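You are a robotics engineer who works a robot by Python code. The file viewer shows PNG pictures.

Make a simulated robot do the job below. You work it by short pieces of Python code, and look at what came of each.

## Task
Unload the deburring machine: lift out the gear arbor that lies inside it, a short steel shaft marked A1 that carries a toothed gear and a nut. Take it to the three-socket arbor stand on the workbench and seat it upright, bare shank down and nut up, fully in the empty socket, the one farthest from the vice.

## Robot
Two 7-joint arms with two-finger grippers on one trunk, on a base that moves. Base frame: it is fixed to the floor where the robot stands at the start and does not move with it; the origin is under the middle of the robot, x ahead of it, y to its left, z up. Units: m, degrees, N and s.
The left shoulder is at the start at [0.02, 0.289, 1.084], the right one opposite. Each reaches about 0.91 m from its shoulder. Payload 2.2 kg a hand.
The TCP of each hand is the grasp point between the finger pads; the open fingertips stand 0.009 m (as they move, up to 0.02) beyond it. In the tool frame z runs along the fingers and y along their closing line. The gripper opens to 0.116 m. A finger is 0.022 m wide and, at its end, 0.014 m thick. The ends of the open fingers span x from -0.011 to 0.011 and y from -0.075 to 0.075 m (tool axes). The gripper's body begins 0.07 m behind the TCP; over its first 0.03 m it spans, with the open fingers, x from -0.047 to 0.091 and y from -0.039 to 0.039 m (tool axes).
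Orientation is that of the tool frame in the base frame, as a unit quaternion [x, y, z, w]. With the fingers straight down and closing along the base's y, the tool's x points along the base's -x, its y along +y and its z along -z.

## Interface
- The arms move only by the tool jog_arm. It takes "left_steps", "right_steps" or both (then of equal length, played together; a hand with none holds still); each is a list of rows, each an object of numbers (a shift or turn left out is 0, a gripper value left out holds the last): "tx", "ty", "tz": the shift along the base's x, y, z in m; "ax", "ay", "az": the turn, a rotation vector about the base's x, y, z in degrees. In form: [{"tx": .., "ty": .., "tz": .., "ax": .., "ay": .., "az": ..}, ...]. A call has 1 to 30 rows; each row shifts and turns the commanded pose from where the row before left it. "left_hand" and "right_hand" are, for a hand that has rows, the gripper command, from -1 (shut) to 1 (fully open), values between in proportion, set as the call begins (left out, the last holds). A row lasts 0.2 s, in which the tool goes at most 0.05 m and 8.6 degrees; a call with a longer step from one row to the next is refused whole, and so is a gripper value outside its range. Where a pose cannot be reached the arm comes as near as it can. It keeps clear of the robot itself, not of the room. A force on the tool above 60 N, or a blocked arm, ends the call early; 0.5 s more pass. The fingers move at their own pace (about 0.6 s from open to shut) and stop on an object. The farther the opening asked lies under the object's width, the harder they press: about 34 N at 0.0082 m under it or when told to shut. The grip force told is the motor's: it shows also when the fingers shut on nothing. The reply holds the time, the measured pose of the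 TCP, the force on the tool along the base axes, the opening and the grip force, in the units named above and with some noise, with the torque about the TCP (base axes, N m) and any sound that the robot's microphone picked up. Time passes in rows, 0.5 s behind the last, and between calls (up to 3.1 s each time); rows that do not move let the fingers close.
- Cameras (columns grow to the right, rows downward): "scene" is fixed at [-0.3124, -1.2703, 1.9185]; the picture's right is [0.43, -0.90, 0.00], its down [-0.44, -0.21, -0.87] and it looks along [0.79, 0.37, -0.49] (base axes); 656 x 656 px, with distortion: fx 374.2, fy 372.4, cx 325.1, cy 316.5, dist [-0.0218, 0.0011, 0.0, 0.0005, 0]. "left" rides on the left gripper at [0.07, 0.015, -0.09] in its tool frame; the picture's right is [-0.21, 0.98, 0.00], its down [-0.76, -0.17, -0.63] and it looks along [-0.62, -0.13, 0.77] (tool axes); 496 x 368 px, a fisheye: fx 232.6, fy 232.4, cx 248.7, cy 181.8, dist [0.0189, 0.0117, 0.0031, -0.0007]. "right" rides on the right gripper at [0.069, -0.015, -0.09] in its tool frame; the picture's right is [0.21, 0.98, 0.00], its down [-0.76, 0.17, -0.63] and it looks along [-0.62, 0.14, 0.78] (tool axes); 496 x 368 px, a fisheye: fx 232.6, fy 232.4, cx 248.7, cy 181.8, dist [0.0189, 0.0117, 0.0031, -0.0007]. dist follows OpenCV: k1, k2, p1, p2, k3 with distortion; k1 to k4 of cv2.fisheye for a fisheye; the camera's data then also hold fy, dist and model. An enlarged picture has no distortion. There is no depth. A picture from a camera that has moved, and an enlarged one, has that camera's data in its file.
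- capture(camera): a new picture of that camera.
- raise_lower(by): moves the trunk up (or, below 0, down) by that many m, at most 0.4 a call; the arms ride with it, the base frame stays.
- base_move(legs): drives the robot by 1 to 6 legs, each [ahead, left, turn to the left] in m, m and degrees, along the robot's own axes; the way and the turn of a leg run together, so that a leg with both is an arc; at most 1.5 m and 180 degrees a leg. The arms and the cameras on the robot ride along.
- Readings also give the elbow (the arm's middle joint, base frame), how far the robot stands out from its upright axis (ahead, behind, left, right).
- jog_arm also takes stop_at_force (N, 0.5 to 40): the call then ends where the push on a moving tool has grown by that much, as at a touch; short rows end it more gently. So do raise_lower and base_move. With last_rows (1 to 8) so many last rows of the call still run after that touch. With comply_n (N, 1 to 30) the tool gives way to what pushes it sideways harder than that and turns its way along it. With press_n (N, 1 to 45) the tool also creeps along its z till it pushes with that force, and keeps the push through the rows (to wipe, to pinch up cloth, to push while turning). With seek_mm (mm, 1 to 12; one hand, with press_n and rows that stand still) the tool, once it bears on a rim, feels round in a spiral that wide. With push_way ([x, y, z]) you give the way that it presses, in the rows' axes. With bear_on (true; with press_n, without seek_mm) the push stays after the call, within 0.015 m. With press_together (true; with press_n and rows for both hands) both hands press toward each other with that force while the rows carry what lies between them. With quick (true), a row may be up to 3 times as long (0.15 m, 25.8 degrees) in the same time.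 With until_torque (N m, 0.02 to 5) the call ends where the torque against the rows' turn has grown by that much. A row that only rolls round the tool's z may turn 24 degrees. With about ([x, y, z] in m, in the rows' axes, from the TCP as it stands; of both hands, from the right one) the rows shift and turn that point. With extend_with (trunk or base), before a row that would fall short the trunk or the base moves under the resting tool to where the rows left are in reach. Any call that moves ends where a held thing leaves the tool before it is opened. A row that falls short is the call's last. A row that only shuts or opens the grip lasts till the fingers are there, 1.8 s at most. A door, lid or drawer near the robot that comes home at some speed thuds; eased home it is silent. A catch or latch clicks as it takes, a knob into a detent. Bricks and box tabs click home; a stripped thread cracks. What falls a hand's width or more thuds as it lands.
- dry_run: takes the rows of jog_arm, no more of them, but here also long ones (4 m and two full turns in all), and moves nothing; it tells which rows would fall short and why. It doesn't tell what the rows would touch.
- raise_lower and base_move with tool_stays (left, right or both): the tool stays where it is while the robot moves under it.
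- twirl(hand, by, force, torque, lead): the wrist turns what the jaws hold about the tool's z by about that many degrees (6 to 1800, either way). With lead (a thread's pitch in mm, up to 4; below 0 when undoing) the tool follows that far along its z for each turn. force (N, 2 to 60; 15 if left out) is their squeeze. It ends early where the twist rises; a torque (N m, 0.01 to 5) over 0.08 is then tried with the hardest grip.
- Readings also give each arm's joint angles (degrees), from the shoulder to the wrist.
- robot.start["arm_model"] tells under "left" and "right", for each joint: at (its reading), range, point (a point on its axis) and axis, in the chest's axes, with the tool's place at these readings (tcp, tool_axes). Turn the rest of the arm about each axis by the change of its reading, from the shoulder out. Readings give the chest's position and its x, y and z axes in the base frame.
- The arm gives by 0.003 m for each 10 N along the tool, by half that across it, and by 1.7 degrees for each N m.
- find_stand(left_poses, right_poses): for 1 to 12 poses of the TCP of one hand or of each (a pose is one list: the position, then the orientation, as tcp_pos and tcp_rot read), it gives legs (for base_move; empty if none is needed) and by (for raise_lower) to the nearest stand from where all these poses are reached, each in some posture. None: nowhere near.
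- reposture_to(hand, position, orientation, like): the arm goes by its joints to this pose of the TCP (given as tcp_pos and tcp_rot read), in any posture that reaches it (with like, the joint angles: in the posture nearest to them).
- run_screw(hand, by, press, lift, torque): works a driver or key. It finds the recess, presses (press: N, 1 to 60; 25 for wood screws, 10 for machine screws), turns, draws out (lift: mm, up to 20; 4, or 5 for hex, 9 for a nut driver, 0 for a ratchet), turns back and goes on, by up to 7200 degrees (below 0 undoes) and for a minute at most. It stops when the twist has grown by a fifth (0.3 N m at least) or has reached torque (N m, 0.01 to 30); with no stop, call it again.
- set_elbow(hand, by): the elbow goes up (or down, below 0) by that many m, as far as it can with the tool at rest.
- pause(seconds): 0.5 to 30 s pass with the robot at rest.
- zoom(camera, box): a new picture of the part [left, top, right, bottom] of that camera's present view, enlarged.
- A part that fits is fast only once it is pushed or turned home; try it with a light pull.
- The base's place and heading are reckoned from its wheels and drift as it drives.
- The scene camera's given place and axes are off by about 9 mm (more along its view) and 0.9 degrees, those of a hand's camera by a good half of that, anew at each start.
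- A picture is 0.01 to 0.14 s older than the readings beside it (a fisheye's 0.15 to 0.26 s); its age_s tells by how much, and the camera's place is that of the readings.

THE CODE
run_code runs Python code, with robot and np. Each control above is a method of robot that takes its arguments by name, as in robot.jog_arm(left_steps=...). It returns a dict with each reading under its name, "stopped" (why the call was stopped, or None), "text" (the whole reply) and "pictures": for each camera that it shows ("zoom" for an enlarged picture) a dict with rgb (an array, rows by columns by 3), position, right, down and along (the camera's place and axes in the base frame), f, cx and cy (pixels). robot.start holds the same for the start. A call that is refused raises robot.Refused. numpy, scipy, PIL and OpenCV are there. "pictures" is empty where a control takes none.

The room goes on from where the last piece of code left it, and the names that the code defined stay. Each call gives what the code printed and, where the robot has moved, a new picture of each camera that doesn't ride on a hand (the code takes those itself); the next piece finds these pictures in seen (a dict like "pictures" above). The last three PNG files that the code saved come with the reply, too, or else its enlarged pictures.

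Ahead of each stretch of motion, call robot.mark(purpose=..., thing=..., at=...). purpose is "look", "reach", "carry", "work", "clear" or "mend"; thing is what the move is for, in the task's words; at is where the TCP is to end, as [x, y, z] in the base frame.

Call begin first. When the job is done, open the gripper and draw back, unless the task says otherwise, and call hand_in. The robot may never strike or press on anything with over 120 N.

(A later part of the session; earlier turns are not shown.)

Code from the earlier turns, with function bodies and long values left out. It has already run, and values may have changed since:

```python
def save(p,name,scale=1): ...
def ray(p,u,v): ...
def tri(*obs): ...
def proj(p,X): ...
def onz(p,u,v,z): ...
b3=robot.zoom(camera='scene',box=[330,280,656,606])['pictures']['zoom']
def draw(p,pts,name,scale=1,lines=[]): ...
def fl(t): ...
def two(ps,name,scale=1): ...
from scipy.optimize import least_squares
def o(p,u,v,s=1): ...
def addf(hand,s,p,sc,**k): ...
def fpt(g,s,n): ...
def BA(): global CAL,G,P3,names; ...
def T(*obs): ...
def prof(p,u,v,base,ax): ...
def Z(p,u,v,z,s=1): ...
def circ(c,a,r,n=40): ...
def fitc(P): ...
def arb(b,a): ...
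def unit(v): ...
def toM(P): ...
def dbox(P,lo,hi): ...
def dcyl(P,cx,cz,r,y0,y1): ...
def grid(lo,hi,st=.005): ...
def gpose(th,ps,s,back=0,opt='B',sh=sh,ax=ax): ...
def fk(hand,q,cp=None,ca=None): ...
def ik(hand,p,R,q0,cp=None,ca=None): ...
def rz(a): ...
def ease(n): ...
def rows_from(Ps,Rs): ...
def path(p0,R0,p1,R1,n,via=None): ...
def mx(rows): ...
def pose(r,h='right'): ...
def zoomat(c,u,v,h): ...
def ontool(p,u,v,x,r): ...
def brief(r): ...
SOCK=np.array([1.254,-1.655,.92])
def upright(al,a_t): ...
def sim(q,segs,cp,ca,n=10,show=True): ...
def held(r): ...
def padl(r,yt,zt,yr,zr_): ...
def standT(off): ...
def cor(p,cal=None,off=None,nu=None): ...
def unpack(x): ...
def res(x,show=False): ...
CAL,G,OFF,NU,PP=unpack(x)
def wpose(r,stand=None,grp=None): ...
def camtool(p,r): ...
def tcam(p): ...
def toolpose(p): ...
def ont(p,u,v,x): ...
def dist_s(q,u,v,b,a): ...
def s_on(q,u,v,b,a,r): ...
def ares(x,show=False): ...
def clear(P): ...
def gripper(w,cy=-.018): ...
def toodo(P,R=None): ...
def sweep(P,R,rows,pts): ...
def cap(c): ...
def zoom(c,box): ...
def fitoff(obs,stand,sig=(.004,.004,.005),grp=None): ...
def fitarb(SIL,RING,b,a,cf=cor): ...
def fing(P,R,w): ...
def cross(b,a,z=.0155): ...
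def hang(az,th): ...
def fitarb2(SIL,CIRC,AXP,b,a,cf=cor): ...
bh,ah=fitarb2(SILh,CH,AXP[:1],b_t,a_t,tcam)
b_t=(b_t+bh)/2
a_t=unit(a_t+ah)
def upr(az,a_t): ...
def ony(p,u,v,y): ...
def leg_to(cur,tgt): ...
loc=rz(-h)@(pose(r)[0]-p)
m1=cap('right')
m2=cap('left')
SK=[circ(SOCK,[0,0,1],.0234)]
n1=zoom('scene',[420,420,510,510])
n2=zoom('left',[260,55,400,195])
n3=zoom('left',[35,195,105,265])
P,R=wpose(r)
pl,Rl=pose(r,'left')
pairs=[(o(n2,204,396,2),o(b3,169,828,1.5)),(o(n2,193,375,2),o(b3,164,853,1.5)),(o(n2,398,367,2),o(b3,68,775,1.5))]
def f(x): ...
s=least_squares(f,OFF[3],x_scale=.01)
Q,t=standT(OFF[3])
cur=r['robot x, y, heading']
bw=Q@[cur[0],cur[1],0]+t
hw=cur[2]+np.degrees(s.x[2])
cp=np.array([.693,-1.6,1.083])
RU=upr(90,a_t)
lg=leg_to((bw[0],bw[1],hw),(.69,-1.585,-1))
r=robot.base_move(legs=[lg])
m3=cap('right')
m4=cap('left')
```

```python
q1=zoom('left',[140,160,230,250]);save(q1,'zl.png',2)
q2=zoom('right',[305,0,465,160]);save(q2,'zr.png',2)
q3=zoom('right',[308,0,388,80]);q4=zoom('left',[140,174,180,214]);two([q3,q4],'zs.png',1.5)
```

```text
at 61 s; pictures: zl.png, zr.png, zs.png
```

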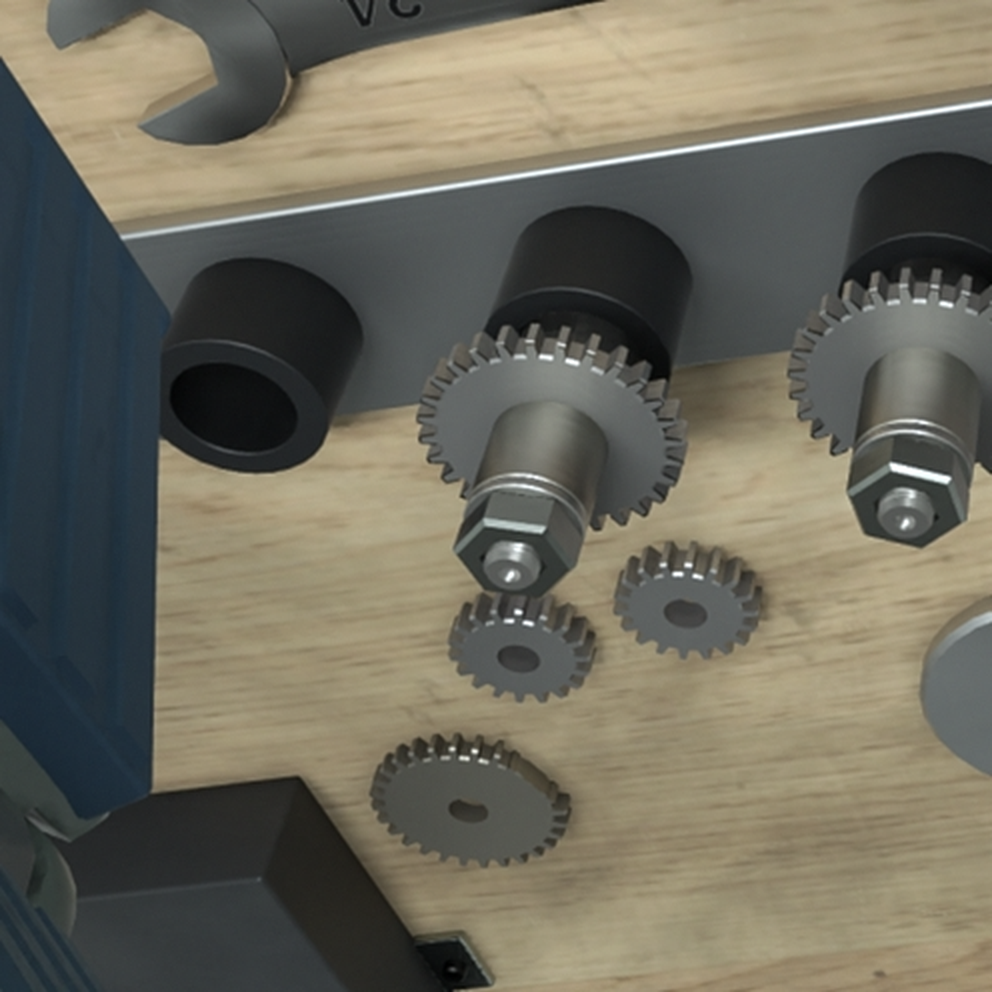

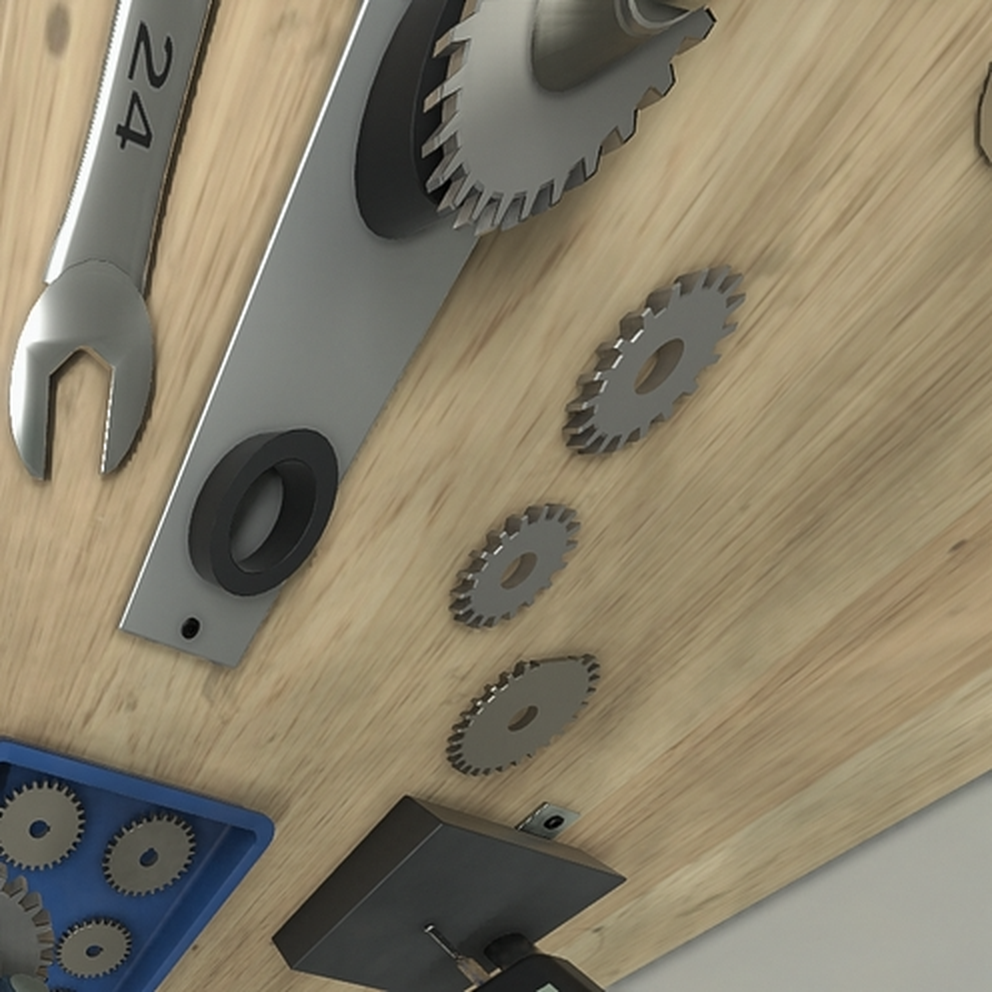

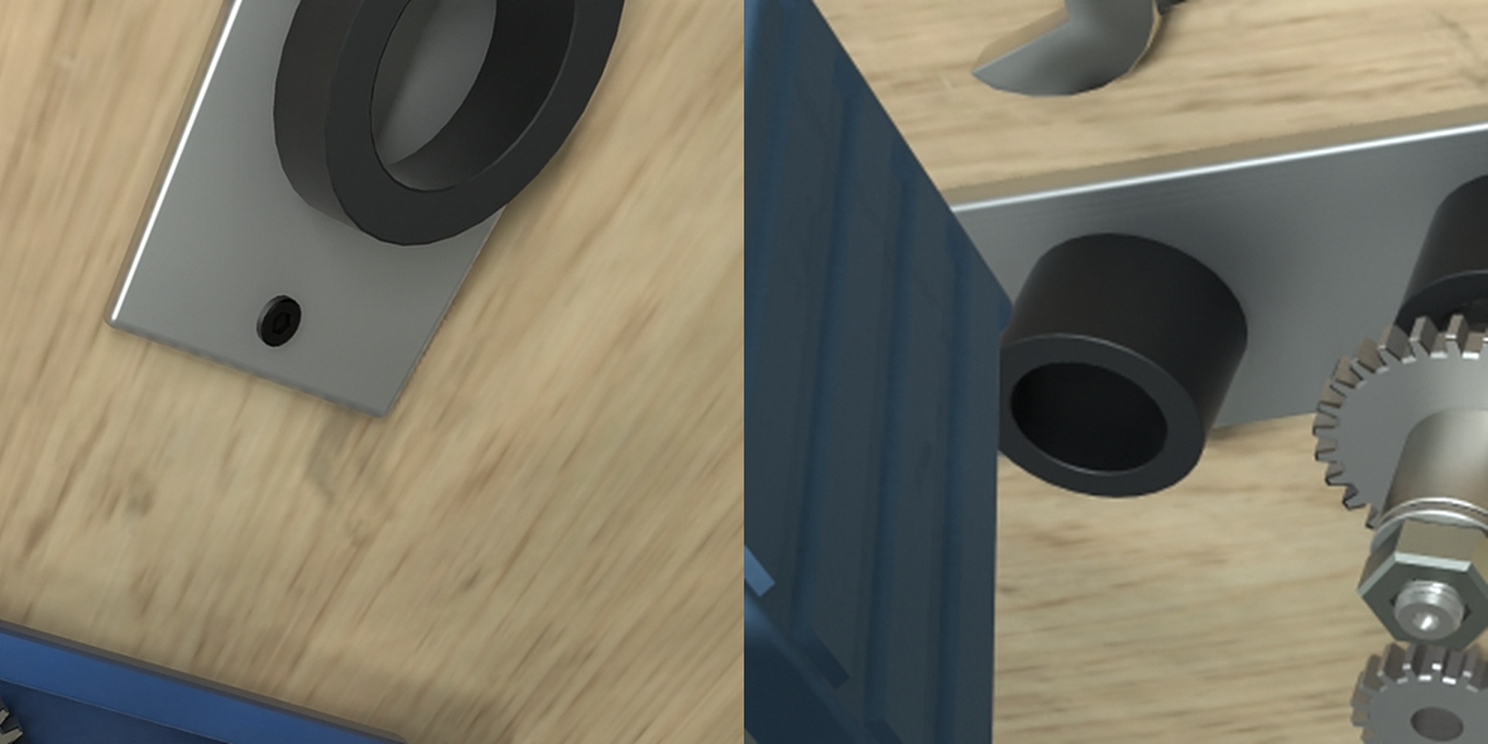

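```python
OFFW=OFF[4].copy();OFF[4]=np.zeros(3)
for a,b in [((519,659),(518,570)),((684,614),(659,366)),((469,811),(523,718)),((261,878),(445,822)),((300,777),(406,795)),((139,128),(101,473))]: print(T(o(q1,*a,2),o(q2,*b,2)))
RIM=[('i',o(q4,u-744,v,1.5)) for u,v in [(1011,405),(1035,370),(1080,361),(1140,382),(1168,428),(1145,463),(1100,472),(1040,452)]]+[('o',o(q4,u-744,v,1.5)) for u,v in [(1205,435),(1170,484),(1110,496),(1040,478),(1075,334)]]
RIM+=[('i',o(q3,u,v,1.5)) for u,v in [(408,2),(380,60),(371,120),(388,174),(425,190),(480,170),(540,105),(573,15)]]+[('o',o(q3,u,v,1.5)) for u,v in [(326,130),(365,231),(410,244),(500,208),(580,118),(623,5)]]+[('i',o(q2,290,460,2)),('o',o(q2,305,428,2))]
RIM+=[('b',o(q4,u-744,v,1.5)) for u,v in [(1060,245),(1115,233),(1190,255),(1240,305)]]+[('b',o(q3,u,v,1.5)) for u,v in [(298,5),(274,110),(295,190)]]
def fitsock(RIM,x0):
    def f(x):
        return 1000*np.array([np.linalg.norm(Z(p,u,v,x[2]-(x[5] if k=='b' else 0))[:2]-x[:2])-(x[3] if k=='i' else x[4]) for k,(p,u,v) in RIM])
    s=least_squares(f,x0,x_scale=.01);print(s.x,s.fun.round(1));return s.x
def onz(p,u,v,z):
    O,d=ray(p,u,v);return O+d*(z-O[2])/d[2]
c0=T(o(q4,1090-744,416,1.5),o(q2,272,518,2))[0];print(c0)
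SX=fitsock(RIM,np.r_[c0,.016,.0235,.03])
O,d=ray(cor(q1),*o(q1,511,573,2)[1:]);nb=fitc([Z(q1,u,v,SX[2]-SX[5],2) for u,v in [(520,240),(550,212),(590,206),(640,218),(680,250),(692,285)]]);print(nb)
tt=np.linalg.lstsq(np.c_[d,[0,0,-1]],np.r_[nb[0],0]-O,rcond=None)[0];print('neighbour tip z',tt[1])
k8z=zoomat('right',250,135,85);draw(tcam(k8z),[],'zr.png',2,arb(b_t,a_t))
```

```text
(array([ 1.3627, -1.6836,  0.9092]), [0.0001, 0.0001])
(array([ 1.3563, -1.6281,  0.91  ]), [0.0003, 0.0003])
(array([ 1.4292, -1.7337,  0.9063]), [0.0003, 0.0003])
(array([ 1.4054, -1.782 ,  0.9395]), [0.0008, 0.0008])
(array([ 1.4069, -1.7831,  0.9001]), [0.0005, 0.0005])
(array([ 1.1607, -1.6874,  0.908 ]), [0.0006, 0.0006])
[ 1.2274 -1.6883  0.9383]
[ 1.2277 -1.6887  0.9381  0.0156  0.0229  0.0312] [-0.  -0.5  0.1  0.6 -0.  -0.3  0.2  0.7  0.  -0.6 -0.2  0.1  0.1 -0.1 -0.1 -0.2  0.1  0.  -0.2 -0.2 -0.1 -0.2 -0.   0.   0.1  0.4  0.1 -0.   0.2
 -0.2  0.1  0.  -0.1  0.1 -0.   0.1]
(array([ 1.234 , -1.5987]), np.float64(0.02240207818386615))
neighbour tip z 1.0087049608904848
at 61 s; pictures: zr.png
```

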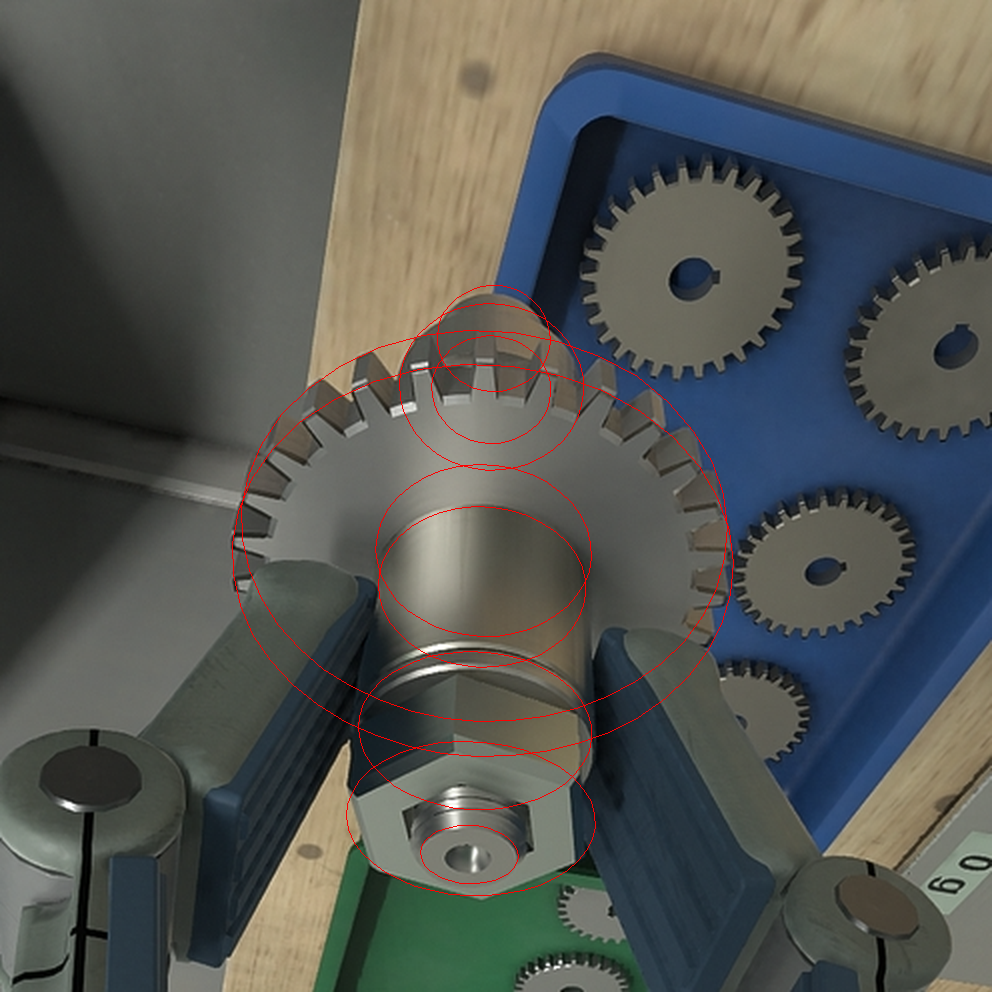

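```python
SILh=[('sl',o(k8z,589,600,2)),('sl',o(k8z,592,660,2)),('sl',o(k8z,376,570,2))]
CH=[((.001,.009),o(k8z,492,294,2)),((.001,.009),o(k8z,450,311,2)),((.001,.009),o(k8z,538,313,2)),((.016,.0139),o(k8z,410,353,2)),((.016,.0139),o(k8z,572,353,2)),((.0615,.0131),o(k8z,480,504,2)),((.0855,.0131),o(k8z,472,648,2)),
 ((.0615,.031),o(k8z,486,366,2)),((.0615,.031),o(k8z,233,540,2)),((.0615,.031),o(k8z,731,560,2))]
bh2,ah2=fitarb2(SILh,CH,[(.1027,o(k8z,465,858,2))],b_t,a_t,tcam);print(cross(bh2,ah2))
b_t=b_t+bh2-bh;a_t=unit(a_t+ah2-ah)
RU=upr(87,a_t);SC0=SX[:3].copy();ph=SC0+[0,0,.010]-RU.apply(b_t)
P,R=pose(r);rr=path(P,R,ph,RU,12,via=ph+[-.005,-.005,.07]);print(mx(rr),ph)
t=robot.dry_run(right_steps=rr+[{'tz':-.015}]*3)['text'];print(t)
if 'every row' in t:
    robot.mark(purpose='carry',thing='gear arbor A1',at=[float(v) for v in ph-[0,0,.041]])
    r=robot.jog_arm(right_steps=rr);r17=r;brief(r)
    b,a=held(r);print(b-SC0,a)
    SK=[circ(SC0,[0,0,1],SX[3]),circ(SC0,[0,0,1],SX[4])]
    u,v=proj(cor(m4),SC0+[0,0,.04]);q5=zoomat('left',u+8,v,30);draw(cor(q5),[],'zl.png',2,SK+arb(b,a))
    q6=zoomat('right',250,100,45);draw(cor(q6),[],'zr.png',2,SK+arb(b,a)[:3])
```

```text
[ 0.0156 -0.0001  0.0908 -0.1772 -0.004  -0.9842] [-0.   0.3  0.3  0.3 -0.2  0.1 -0.   0.   0.   0.4 -0.1 -0.1 -0.2 -0.3  0.2 -0.1  0.2]
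('at z', 0.0155, array([ 0.002 , -0.0004,  0.0155]), 's', np.float64(0.0765), 'theta', np.float64(10.2))
(np.float64(0.020118607021410658), np.float64(0.08208041318673104)) [ 1.228  -1.6876  1.0404]
every row is in reach
{'stopped': None, 't': 63.6, 'right_tcp_pos': [1.2279, -1.6888, 1.04], 'right_tcp_rot': [0.723, 0.685, -0.063, 0.064], 'right_ft_force': [0.0, -0.1, -4.2], 'right_torque': [-0.01, -0.01, 0.02], 'right_grip_width': 0.0255, 'right_gripper_force': 34.2, 'right_joint angles': [141.0, -14.2, 27.5, 70.3, -16.7, -74.7, 125.7], 'robot x, y, heading': [0.6889, -1.6128, -2.9], 'chest position': [0.6922, -1.6096, 1.082]}
["right joints allow a turn about the tool's z of: [10.0, -320.0]"]
[ 0.0005 -0.001   0.0096] [-0.0067 -0.0023  1.    ]
at 64 s; pictures: scene, zl.png, zr.png
```

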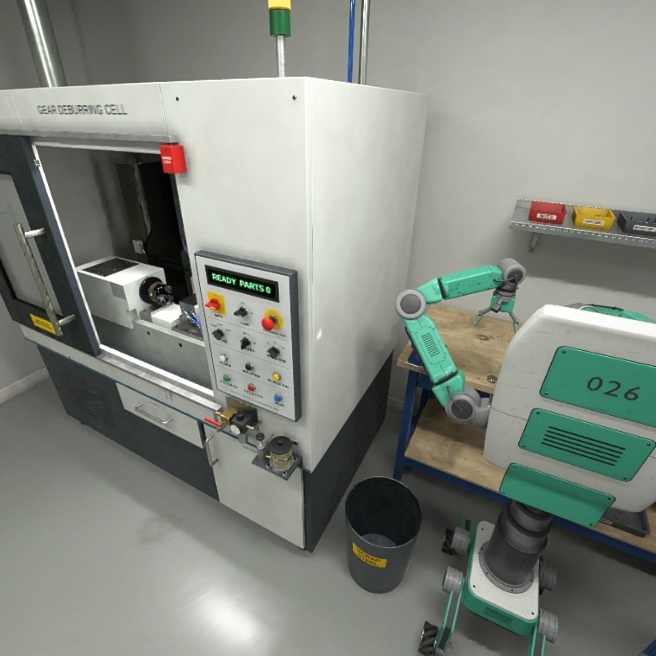

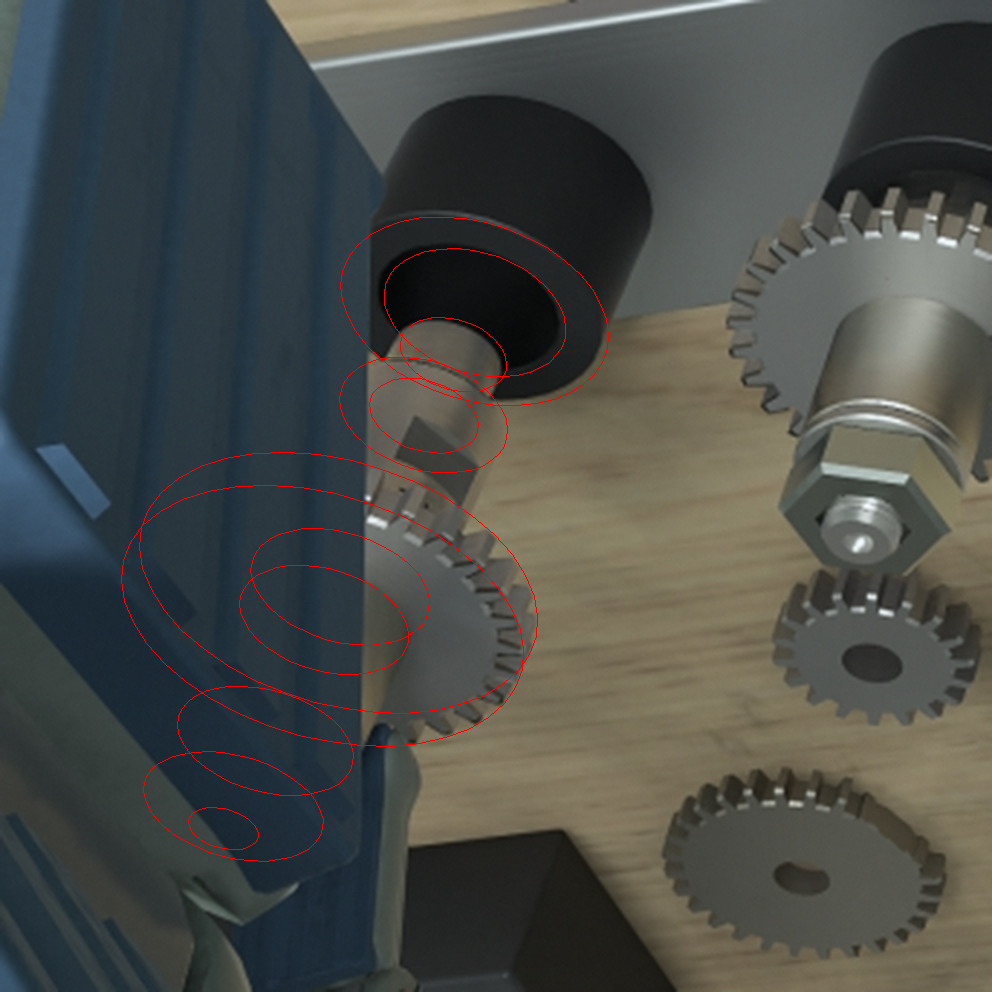

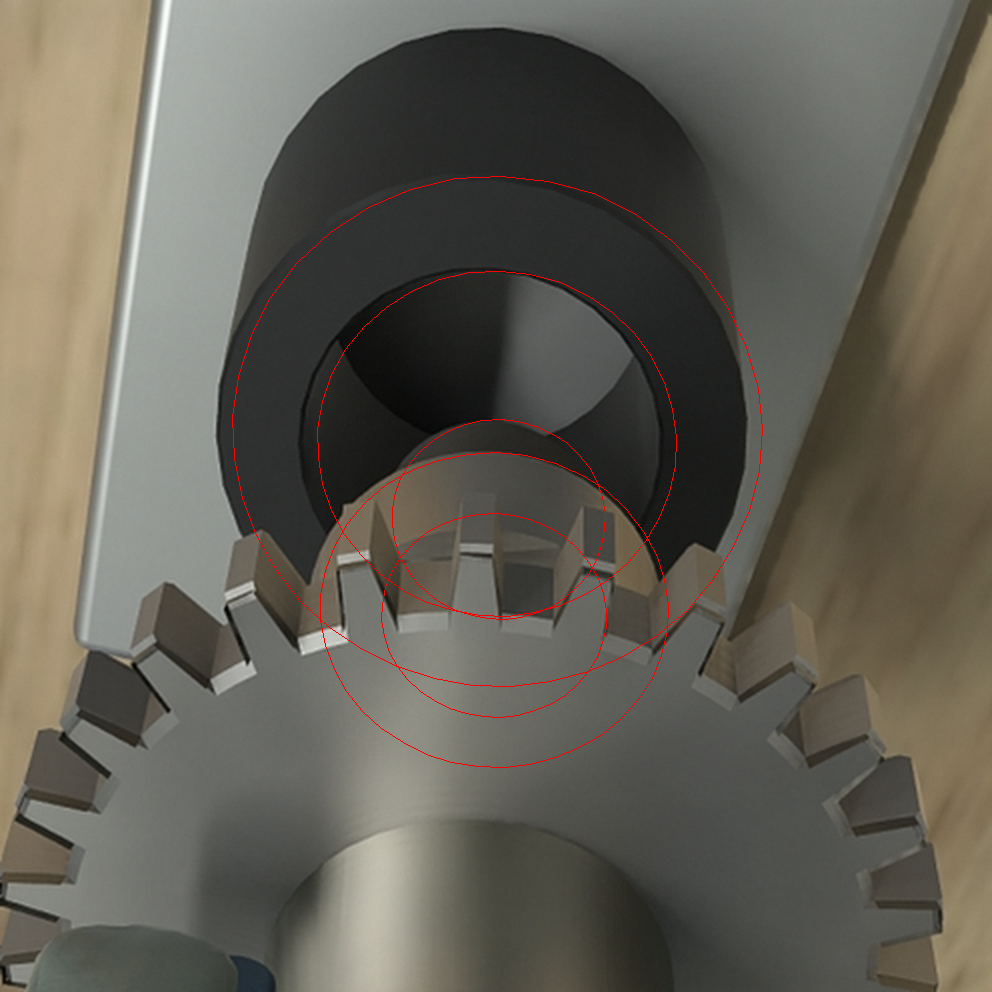

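```python
def relsock(p,inner,outer):
    c1=fitc([Z(p,u,v,SC0[2],2) for u,v in inner]);c2=fitc([Z(p,u,v,SC0[2],2) for u,v in outer]);P,R=toolpose(p)
    b=P+R.apply(b_t+[0,-.0002,0]);a=R.apply(a_t);print(c1,c2,'shoulder',b+.015*a,a);return (c1[0]+c2[0])/2-(b+.015*a)[:2],b[2]
dxy,zb=relsock(q6,[(299,445),(313,515),(337,340),(400,286),(480,267),(570,291),(635,355),(661,440),(648,515)],[(217,435),(238,530),(245,322),(480,177),(747,425),(722,545)]);print(dxy,zb)
P,R=pose(r);p1=P+[dxy[0],dxy[1],-.021]
r=robot.jog_arm(right_steps=path(P,R,p1,R,6,via=P+[dxy[0],dxy[1],-.004]),stop_at_force=3);r18=r;brief(r)
b,a=held(r);print(b-SC0,a)
q7=zoomat('right',250,100,45);save(q7,'zr.png',2)
q8=zoomat('left',u+8,v-8,30);draw(cor(q8),[],'zl.png',2)
```

```text
(array([ 1.2263, -1.689 ]), np.float64(0.015799009722384644)) (array([ 1.2265, -1.6891]), np.float64(0.02296339827185586)) shoulder [ 1.2274 -1.6894  0.9625] [-0.0054 -0.0013  1.    ]
[-0.0011  0.0003] 0.9475455203231239
{'stopped': None, 't': 65.2, 'right_tcp_pos': [1.2244, -1.6875, 1.0178], 'right_tcp_rot': [0.723, 0.685, -0.063, 0.064], 'right_ft_force': [0.5, -0.2, -4.9], 'right_torque': [-0.04, -0.02, 0.01], 'right_grip_width': 0.0255, 'right_gripper_force': 33.3, 'right_joint angles': [140.2, -14.8, 26.9, 72.5, -16.6, -71.5, 126.3], 'robot x, y, heading': [0.6889, -1.6128, -2.9], 'chest position': [0.6921, -1.6096, 1.082]}
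["right joints allow a turn about the tool's z of: [10.0, -320.0]"]
[-0.003   0.0003 -0.0126] [-0.0067 -0.0023  1.    ]
at 65 s; pictures: scene, zr.png, zl.png
```

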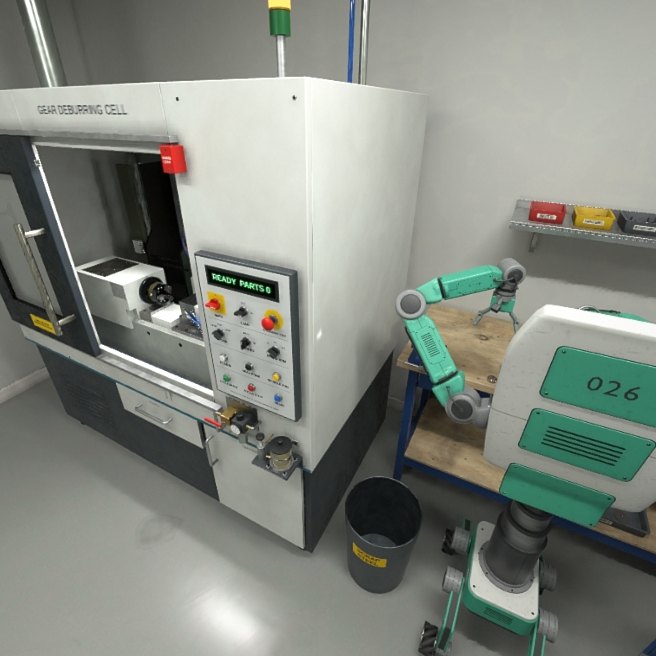

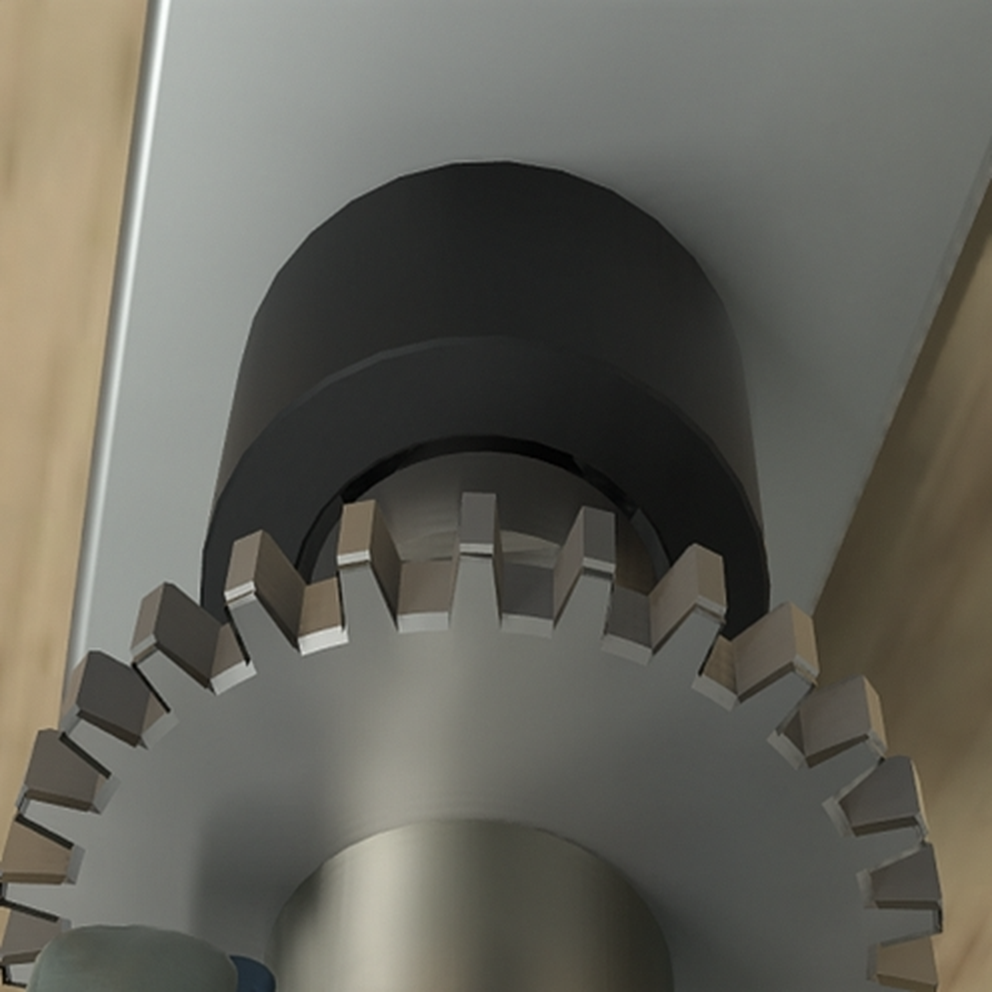

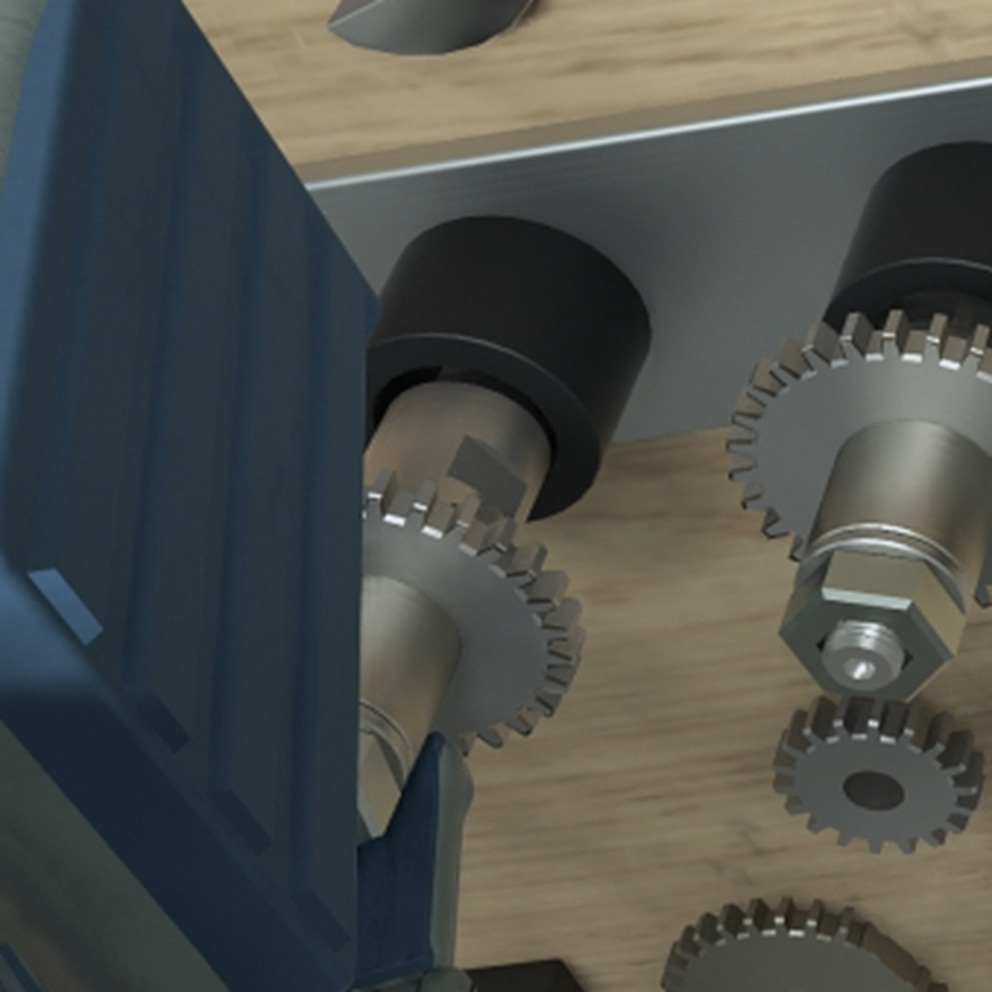

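```python
dxy,zb=relsock(q7,[(296,570),(315,525),(345,487),(400,451),(480,434),(570,452),(630,496),(675,565)],[(202,590),(215,512),(330,376),(480,336),(640,384),(769,590)]);print(dxy,zb)
dxy=np.clip(dxy,-.001,.001)
rr=[{'tx':float(dxy[0]),'ty':float(dxy[1]),'tz':-.001}]+[{'tz':-.002}]*7+[{'tz':-.001}]*9
r=robot.jog_arm(right_steps=rr,stop_at_force=3.5);r19=r;brief(r)
b,a=held(r);print(b-SC0,a)
q9=zoomat('right',250,135,85);draw(tcam(q9),[],'zr.png',2,arb(b_t,a_t)[5:])
q10=zoom('left',[140,160,230,250]);save(q10,'zl.png',2)
```

```text
(array([ 1.2254, -1.6905]), np.float64(0.015819844204112272)) (array([ 1.2252, -1.6902]), np.float64(0.022918246848769672)) shoulder [ 1.2251 -1.6883  0.9403] [-0.0057 -0.0014  1.    ]
[ 0.0002 -0.002 ] 0.9253420398620071
{'stopped': "stopped in row 15 (right hand): the force on the tool changed by as much as was asked; the commanded pose now lies on the row's line, as far along as the tool got", 't': 68.7, 'right_tcp_pos': [1.2269, -1.6881, 1.0002], 'right_tcp_rot': [0.723, 0.685, -0.063, 0.064], 'right_ft_force': [-0.4, 0.1, -4.3], 'right_torque': [0.02, 0.0, 0.01], 'right_grip_width': 0.0255, 'right_gripper_force': 33.8, 'right_joint angles': [137.7, -12.8, 29.8, 73.5, -21.4, -70.3, 129.5], 'robot x, y, heading': [0.6889, -1.6128, -2.9], 'chest position': [0.692, -1.6097, 1.0819]}
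["right joints allow a turn about the tool's z of: [20.0, -320.0]", "stopped in row 15 (right hand): the force on the tool changed by as much as was asked; the commanded pose now lies on the row's line, as far along as the tool got"]
[-0.0005 -0.0003 -0.0302] [-0.0067 -0.0023  1.    ]
at 69 s; pictures: scene, zr.png, zl.png
```

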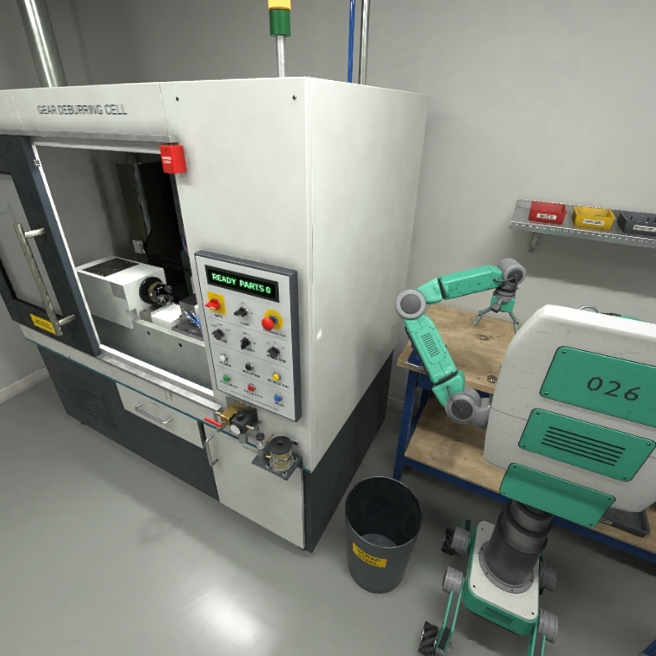

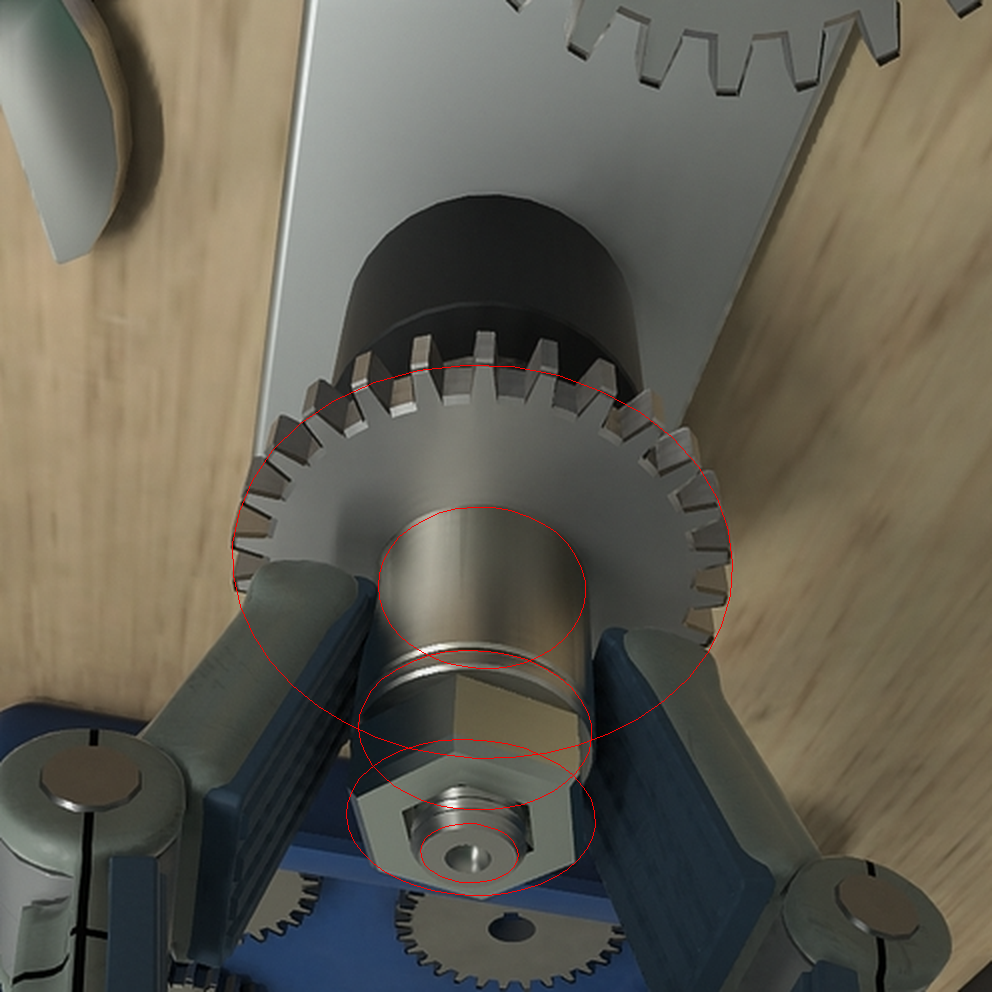

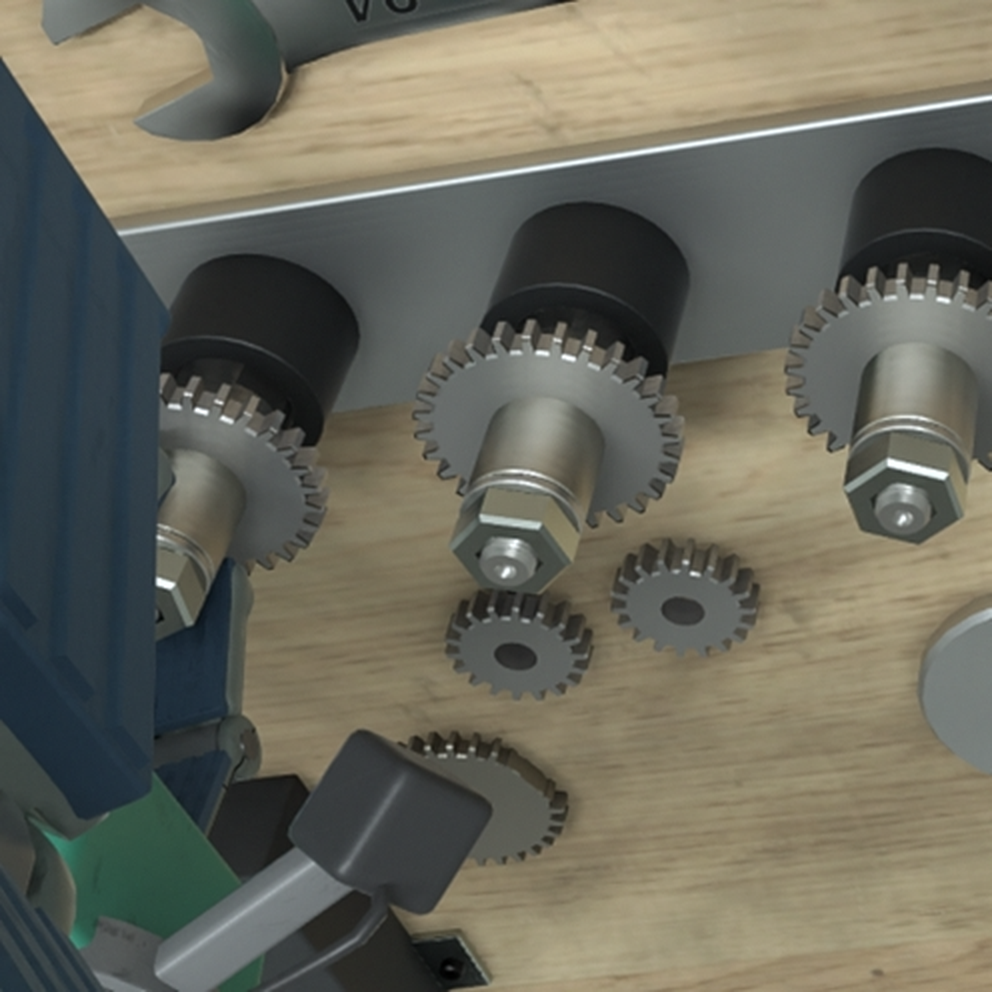

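```python
r=robot.jog_arm(right_steps=[{'tz':-.0009},{'tz':-.0008},{},{},{}]);r20=r;brief(r)
b,a=held(r);print(b-SC0,a)
```

```text
{'stopped': None, 't': 69.7, 'right_tcp_pos': [1.2268, -1.688, 1.0002], 'right_tcp_rot': [0.723, 0.685, -0.063, 0.065], 'right_ft_force': [0.8, -0.3, -1.4], 'right_torque': [-0.01, -0.04, 0.01], 'right_grip_width': 0.0255, 'right_gripper_force': 34.1, 'right_joint angles': [137.8, -12.8, 29.7, 73.6, -21.4, -70.2, 129.5], 'robot x, y, heading': [0.6889, -1.6128, -2.9], 'chest position': [0.6919, -1.6097, 1.0819]}
["right joints allow a turn about the tool's z of: [20.0, -320.0]"]
[-0.0005 -0.0004 -0.0302] [-0.0081 -0.0009  1.    ]
at 70 s; pictures: scene
```

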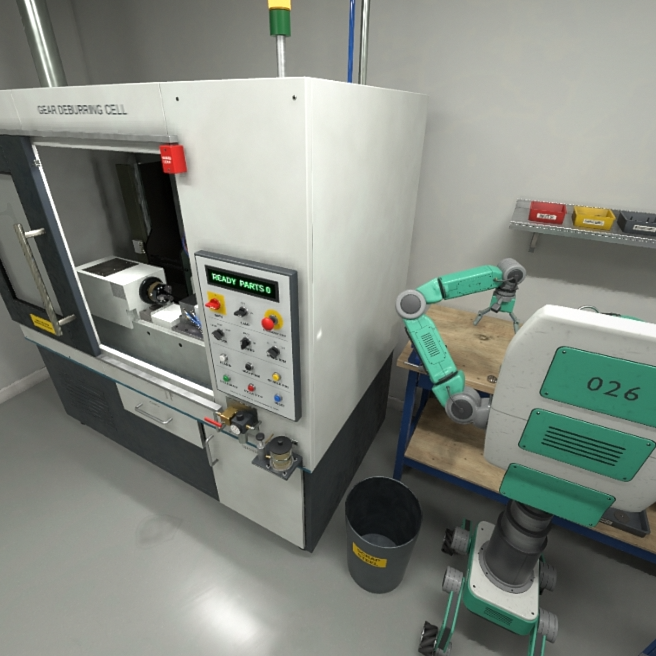

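```python
P,R=pose(r);pe=np.array([1.12,-1.68,1.15])
rr=path(P,R,pe,R,9,via=P+[0,.008,.12]);t=robot.dry_run(right_steps=rr)['text'];print(t)
robot.mark(purpose='clear',thing='gear arbor A1',at=[float(v) for v in pe])
r=robot.jog_arm(right_steps=[{}],right_hand=1);brief(r)
if r['right_grip_width']>.08 and 'every row' in t:
    r=robot.jog_arm(right_steps=rr);brief(r)
f1=cap('right');save(f1,'r.png',2)
f2=zoom('left',[140,150,250,260]);save(f2,'zl.png',2)
u,v=proj(cor(f1),SC0+[0,.035,.03]);f3=zoomat('right',u,v,72);save(f3,'zr.png',2)
```

```text
every row is in reach
{'stopped': None, 't': 71.0, 'right_tcp_pos': [1.2271, -1.6881, 0.9997], 'right_tcp_rot': [0.723, 0.685, -0.064, 0.061], 'right_ft_force': [0.2, -0.2, -0.2], 'right_torque': [-0.01, -0.02, 0.0], 'right_grip_width': 0.1141, 'right_gripper_force': 0.1, 'right_joint angles': [137.4, -12.7, 29.7, 73.3, -21.2, -70.3, 129.2], 'robot x, y, heading': [0.6889, -1.6128, -2.9], 'chest position': [0.6909, -1.6099, 1.0821]}
["right joints allow a turn about the tool's z of: [20.0, -320.0]"]
{'stopped': None, 't': 73.2, 'right_tcp_pos': [1.1201, -1.678, 1.1474], 'right_tcp_rot': [0.723, 0.685, -0.063, 0.062], 'right_ft_force': [0.5, -0.2, 0.1], 'right_torque': [-0.03, -0.04, 0.0], 'right_grip_width': 0.1141, 'right_gripper_force': 0.1, 'right_joint angles': [158.9, -7.8, 37.7, 83.2, -15.0, -81.8, 131.4], 'robot x, y, heading': [0.6889, -1.6128, -2.9], 'chest position': [0.691, -1.6101, 1.0833]}
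["right joints allow a turn about the tool's z of: [50.0, -340.0]"]
at 73 s; pictures: scene, r.png, zl.png, zr.png
```

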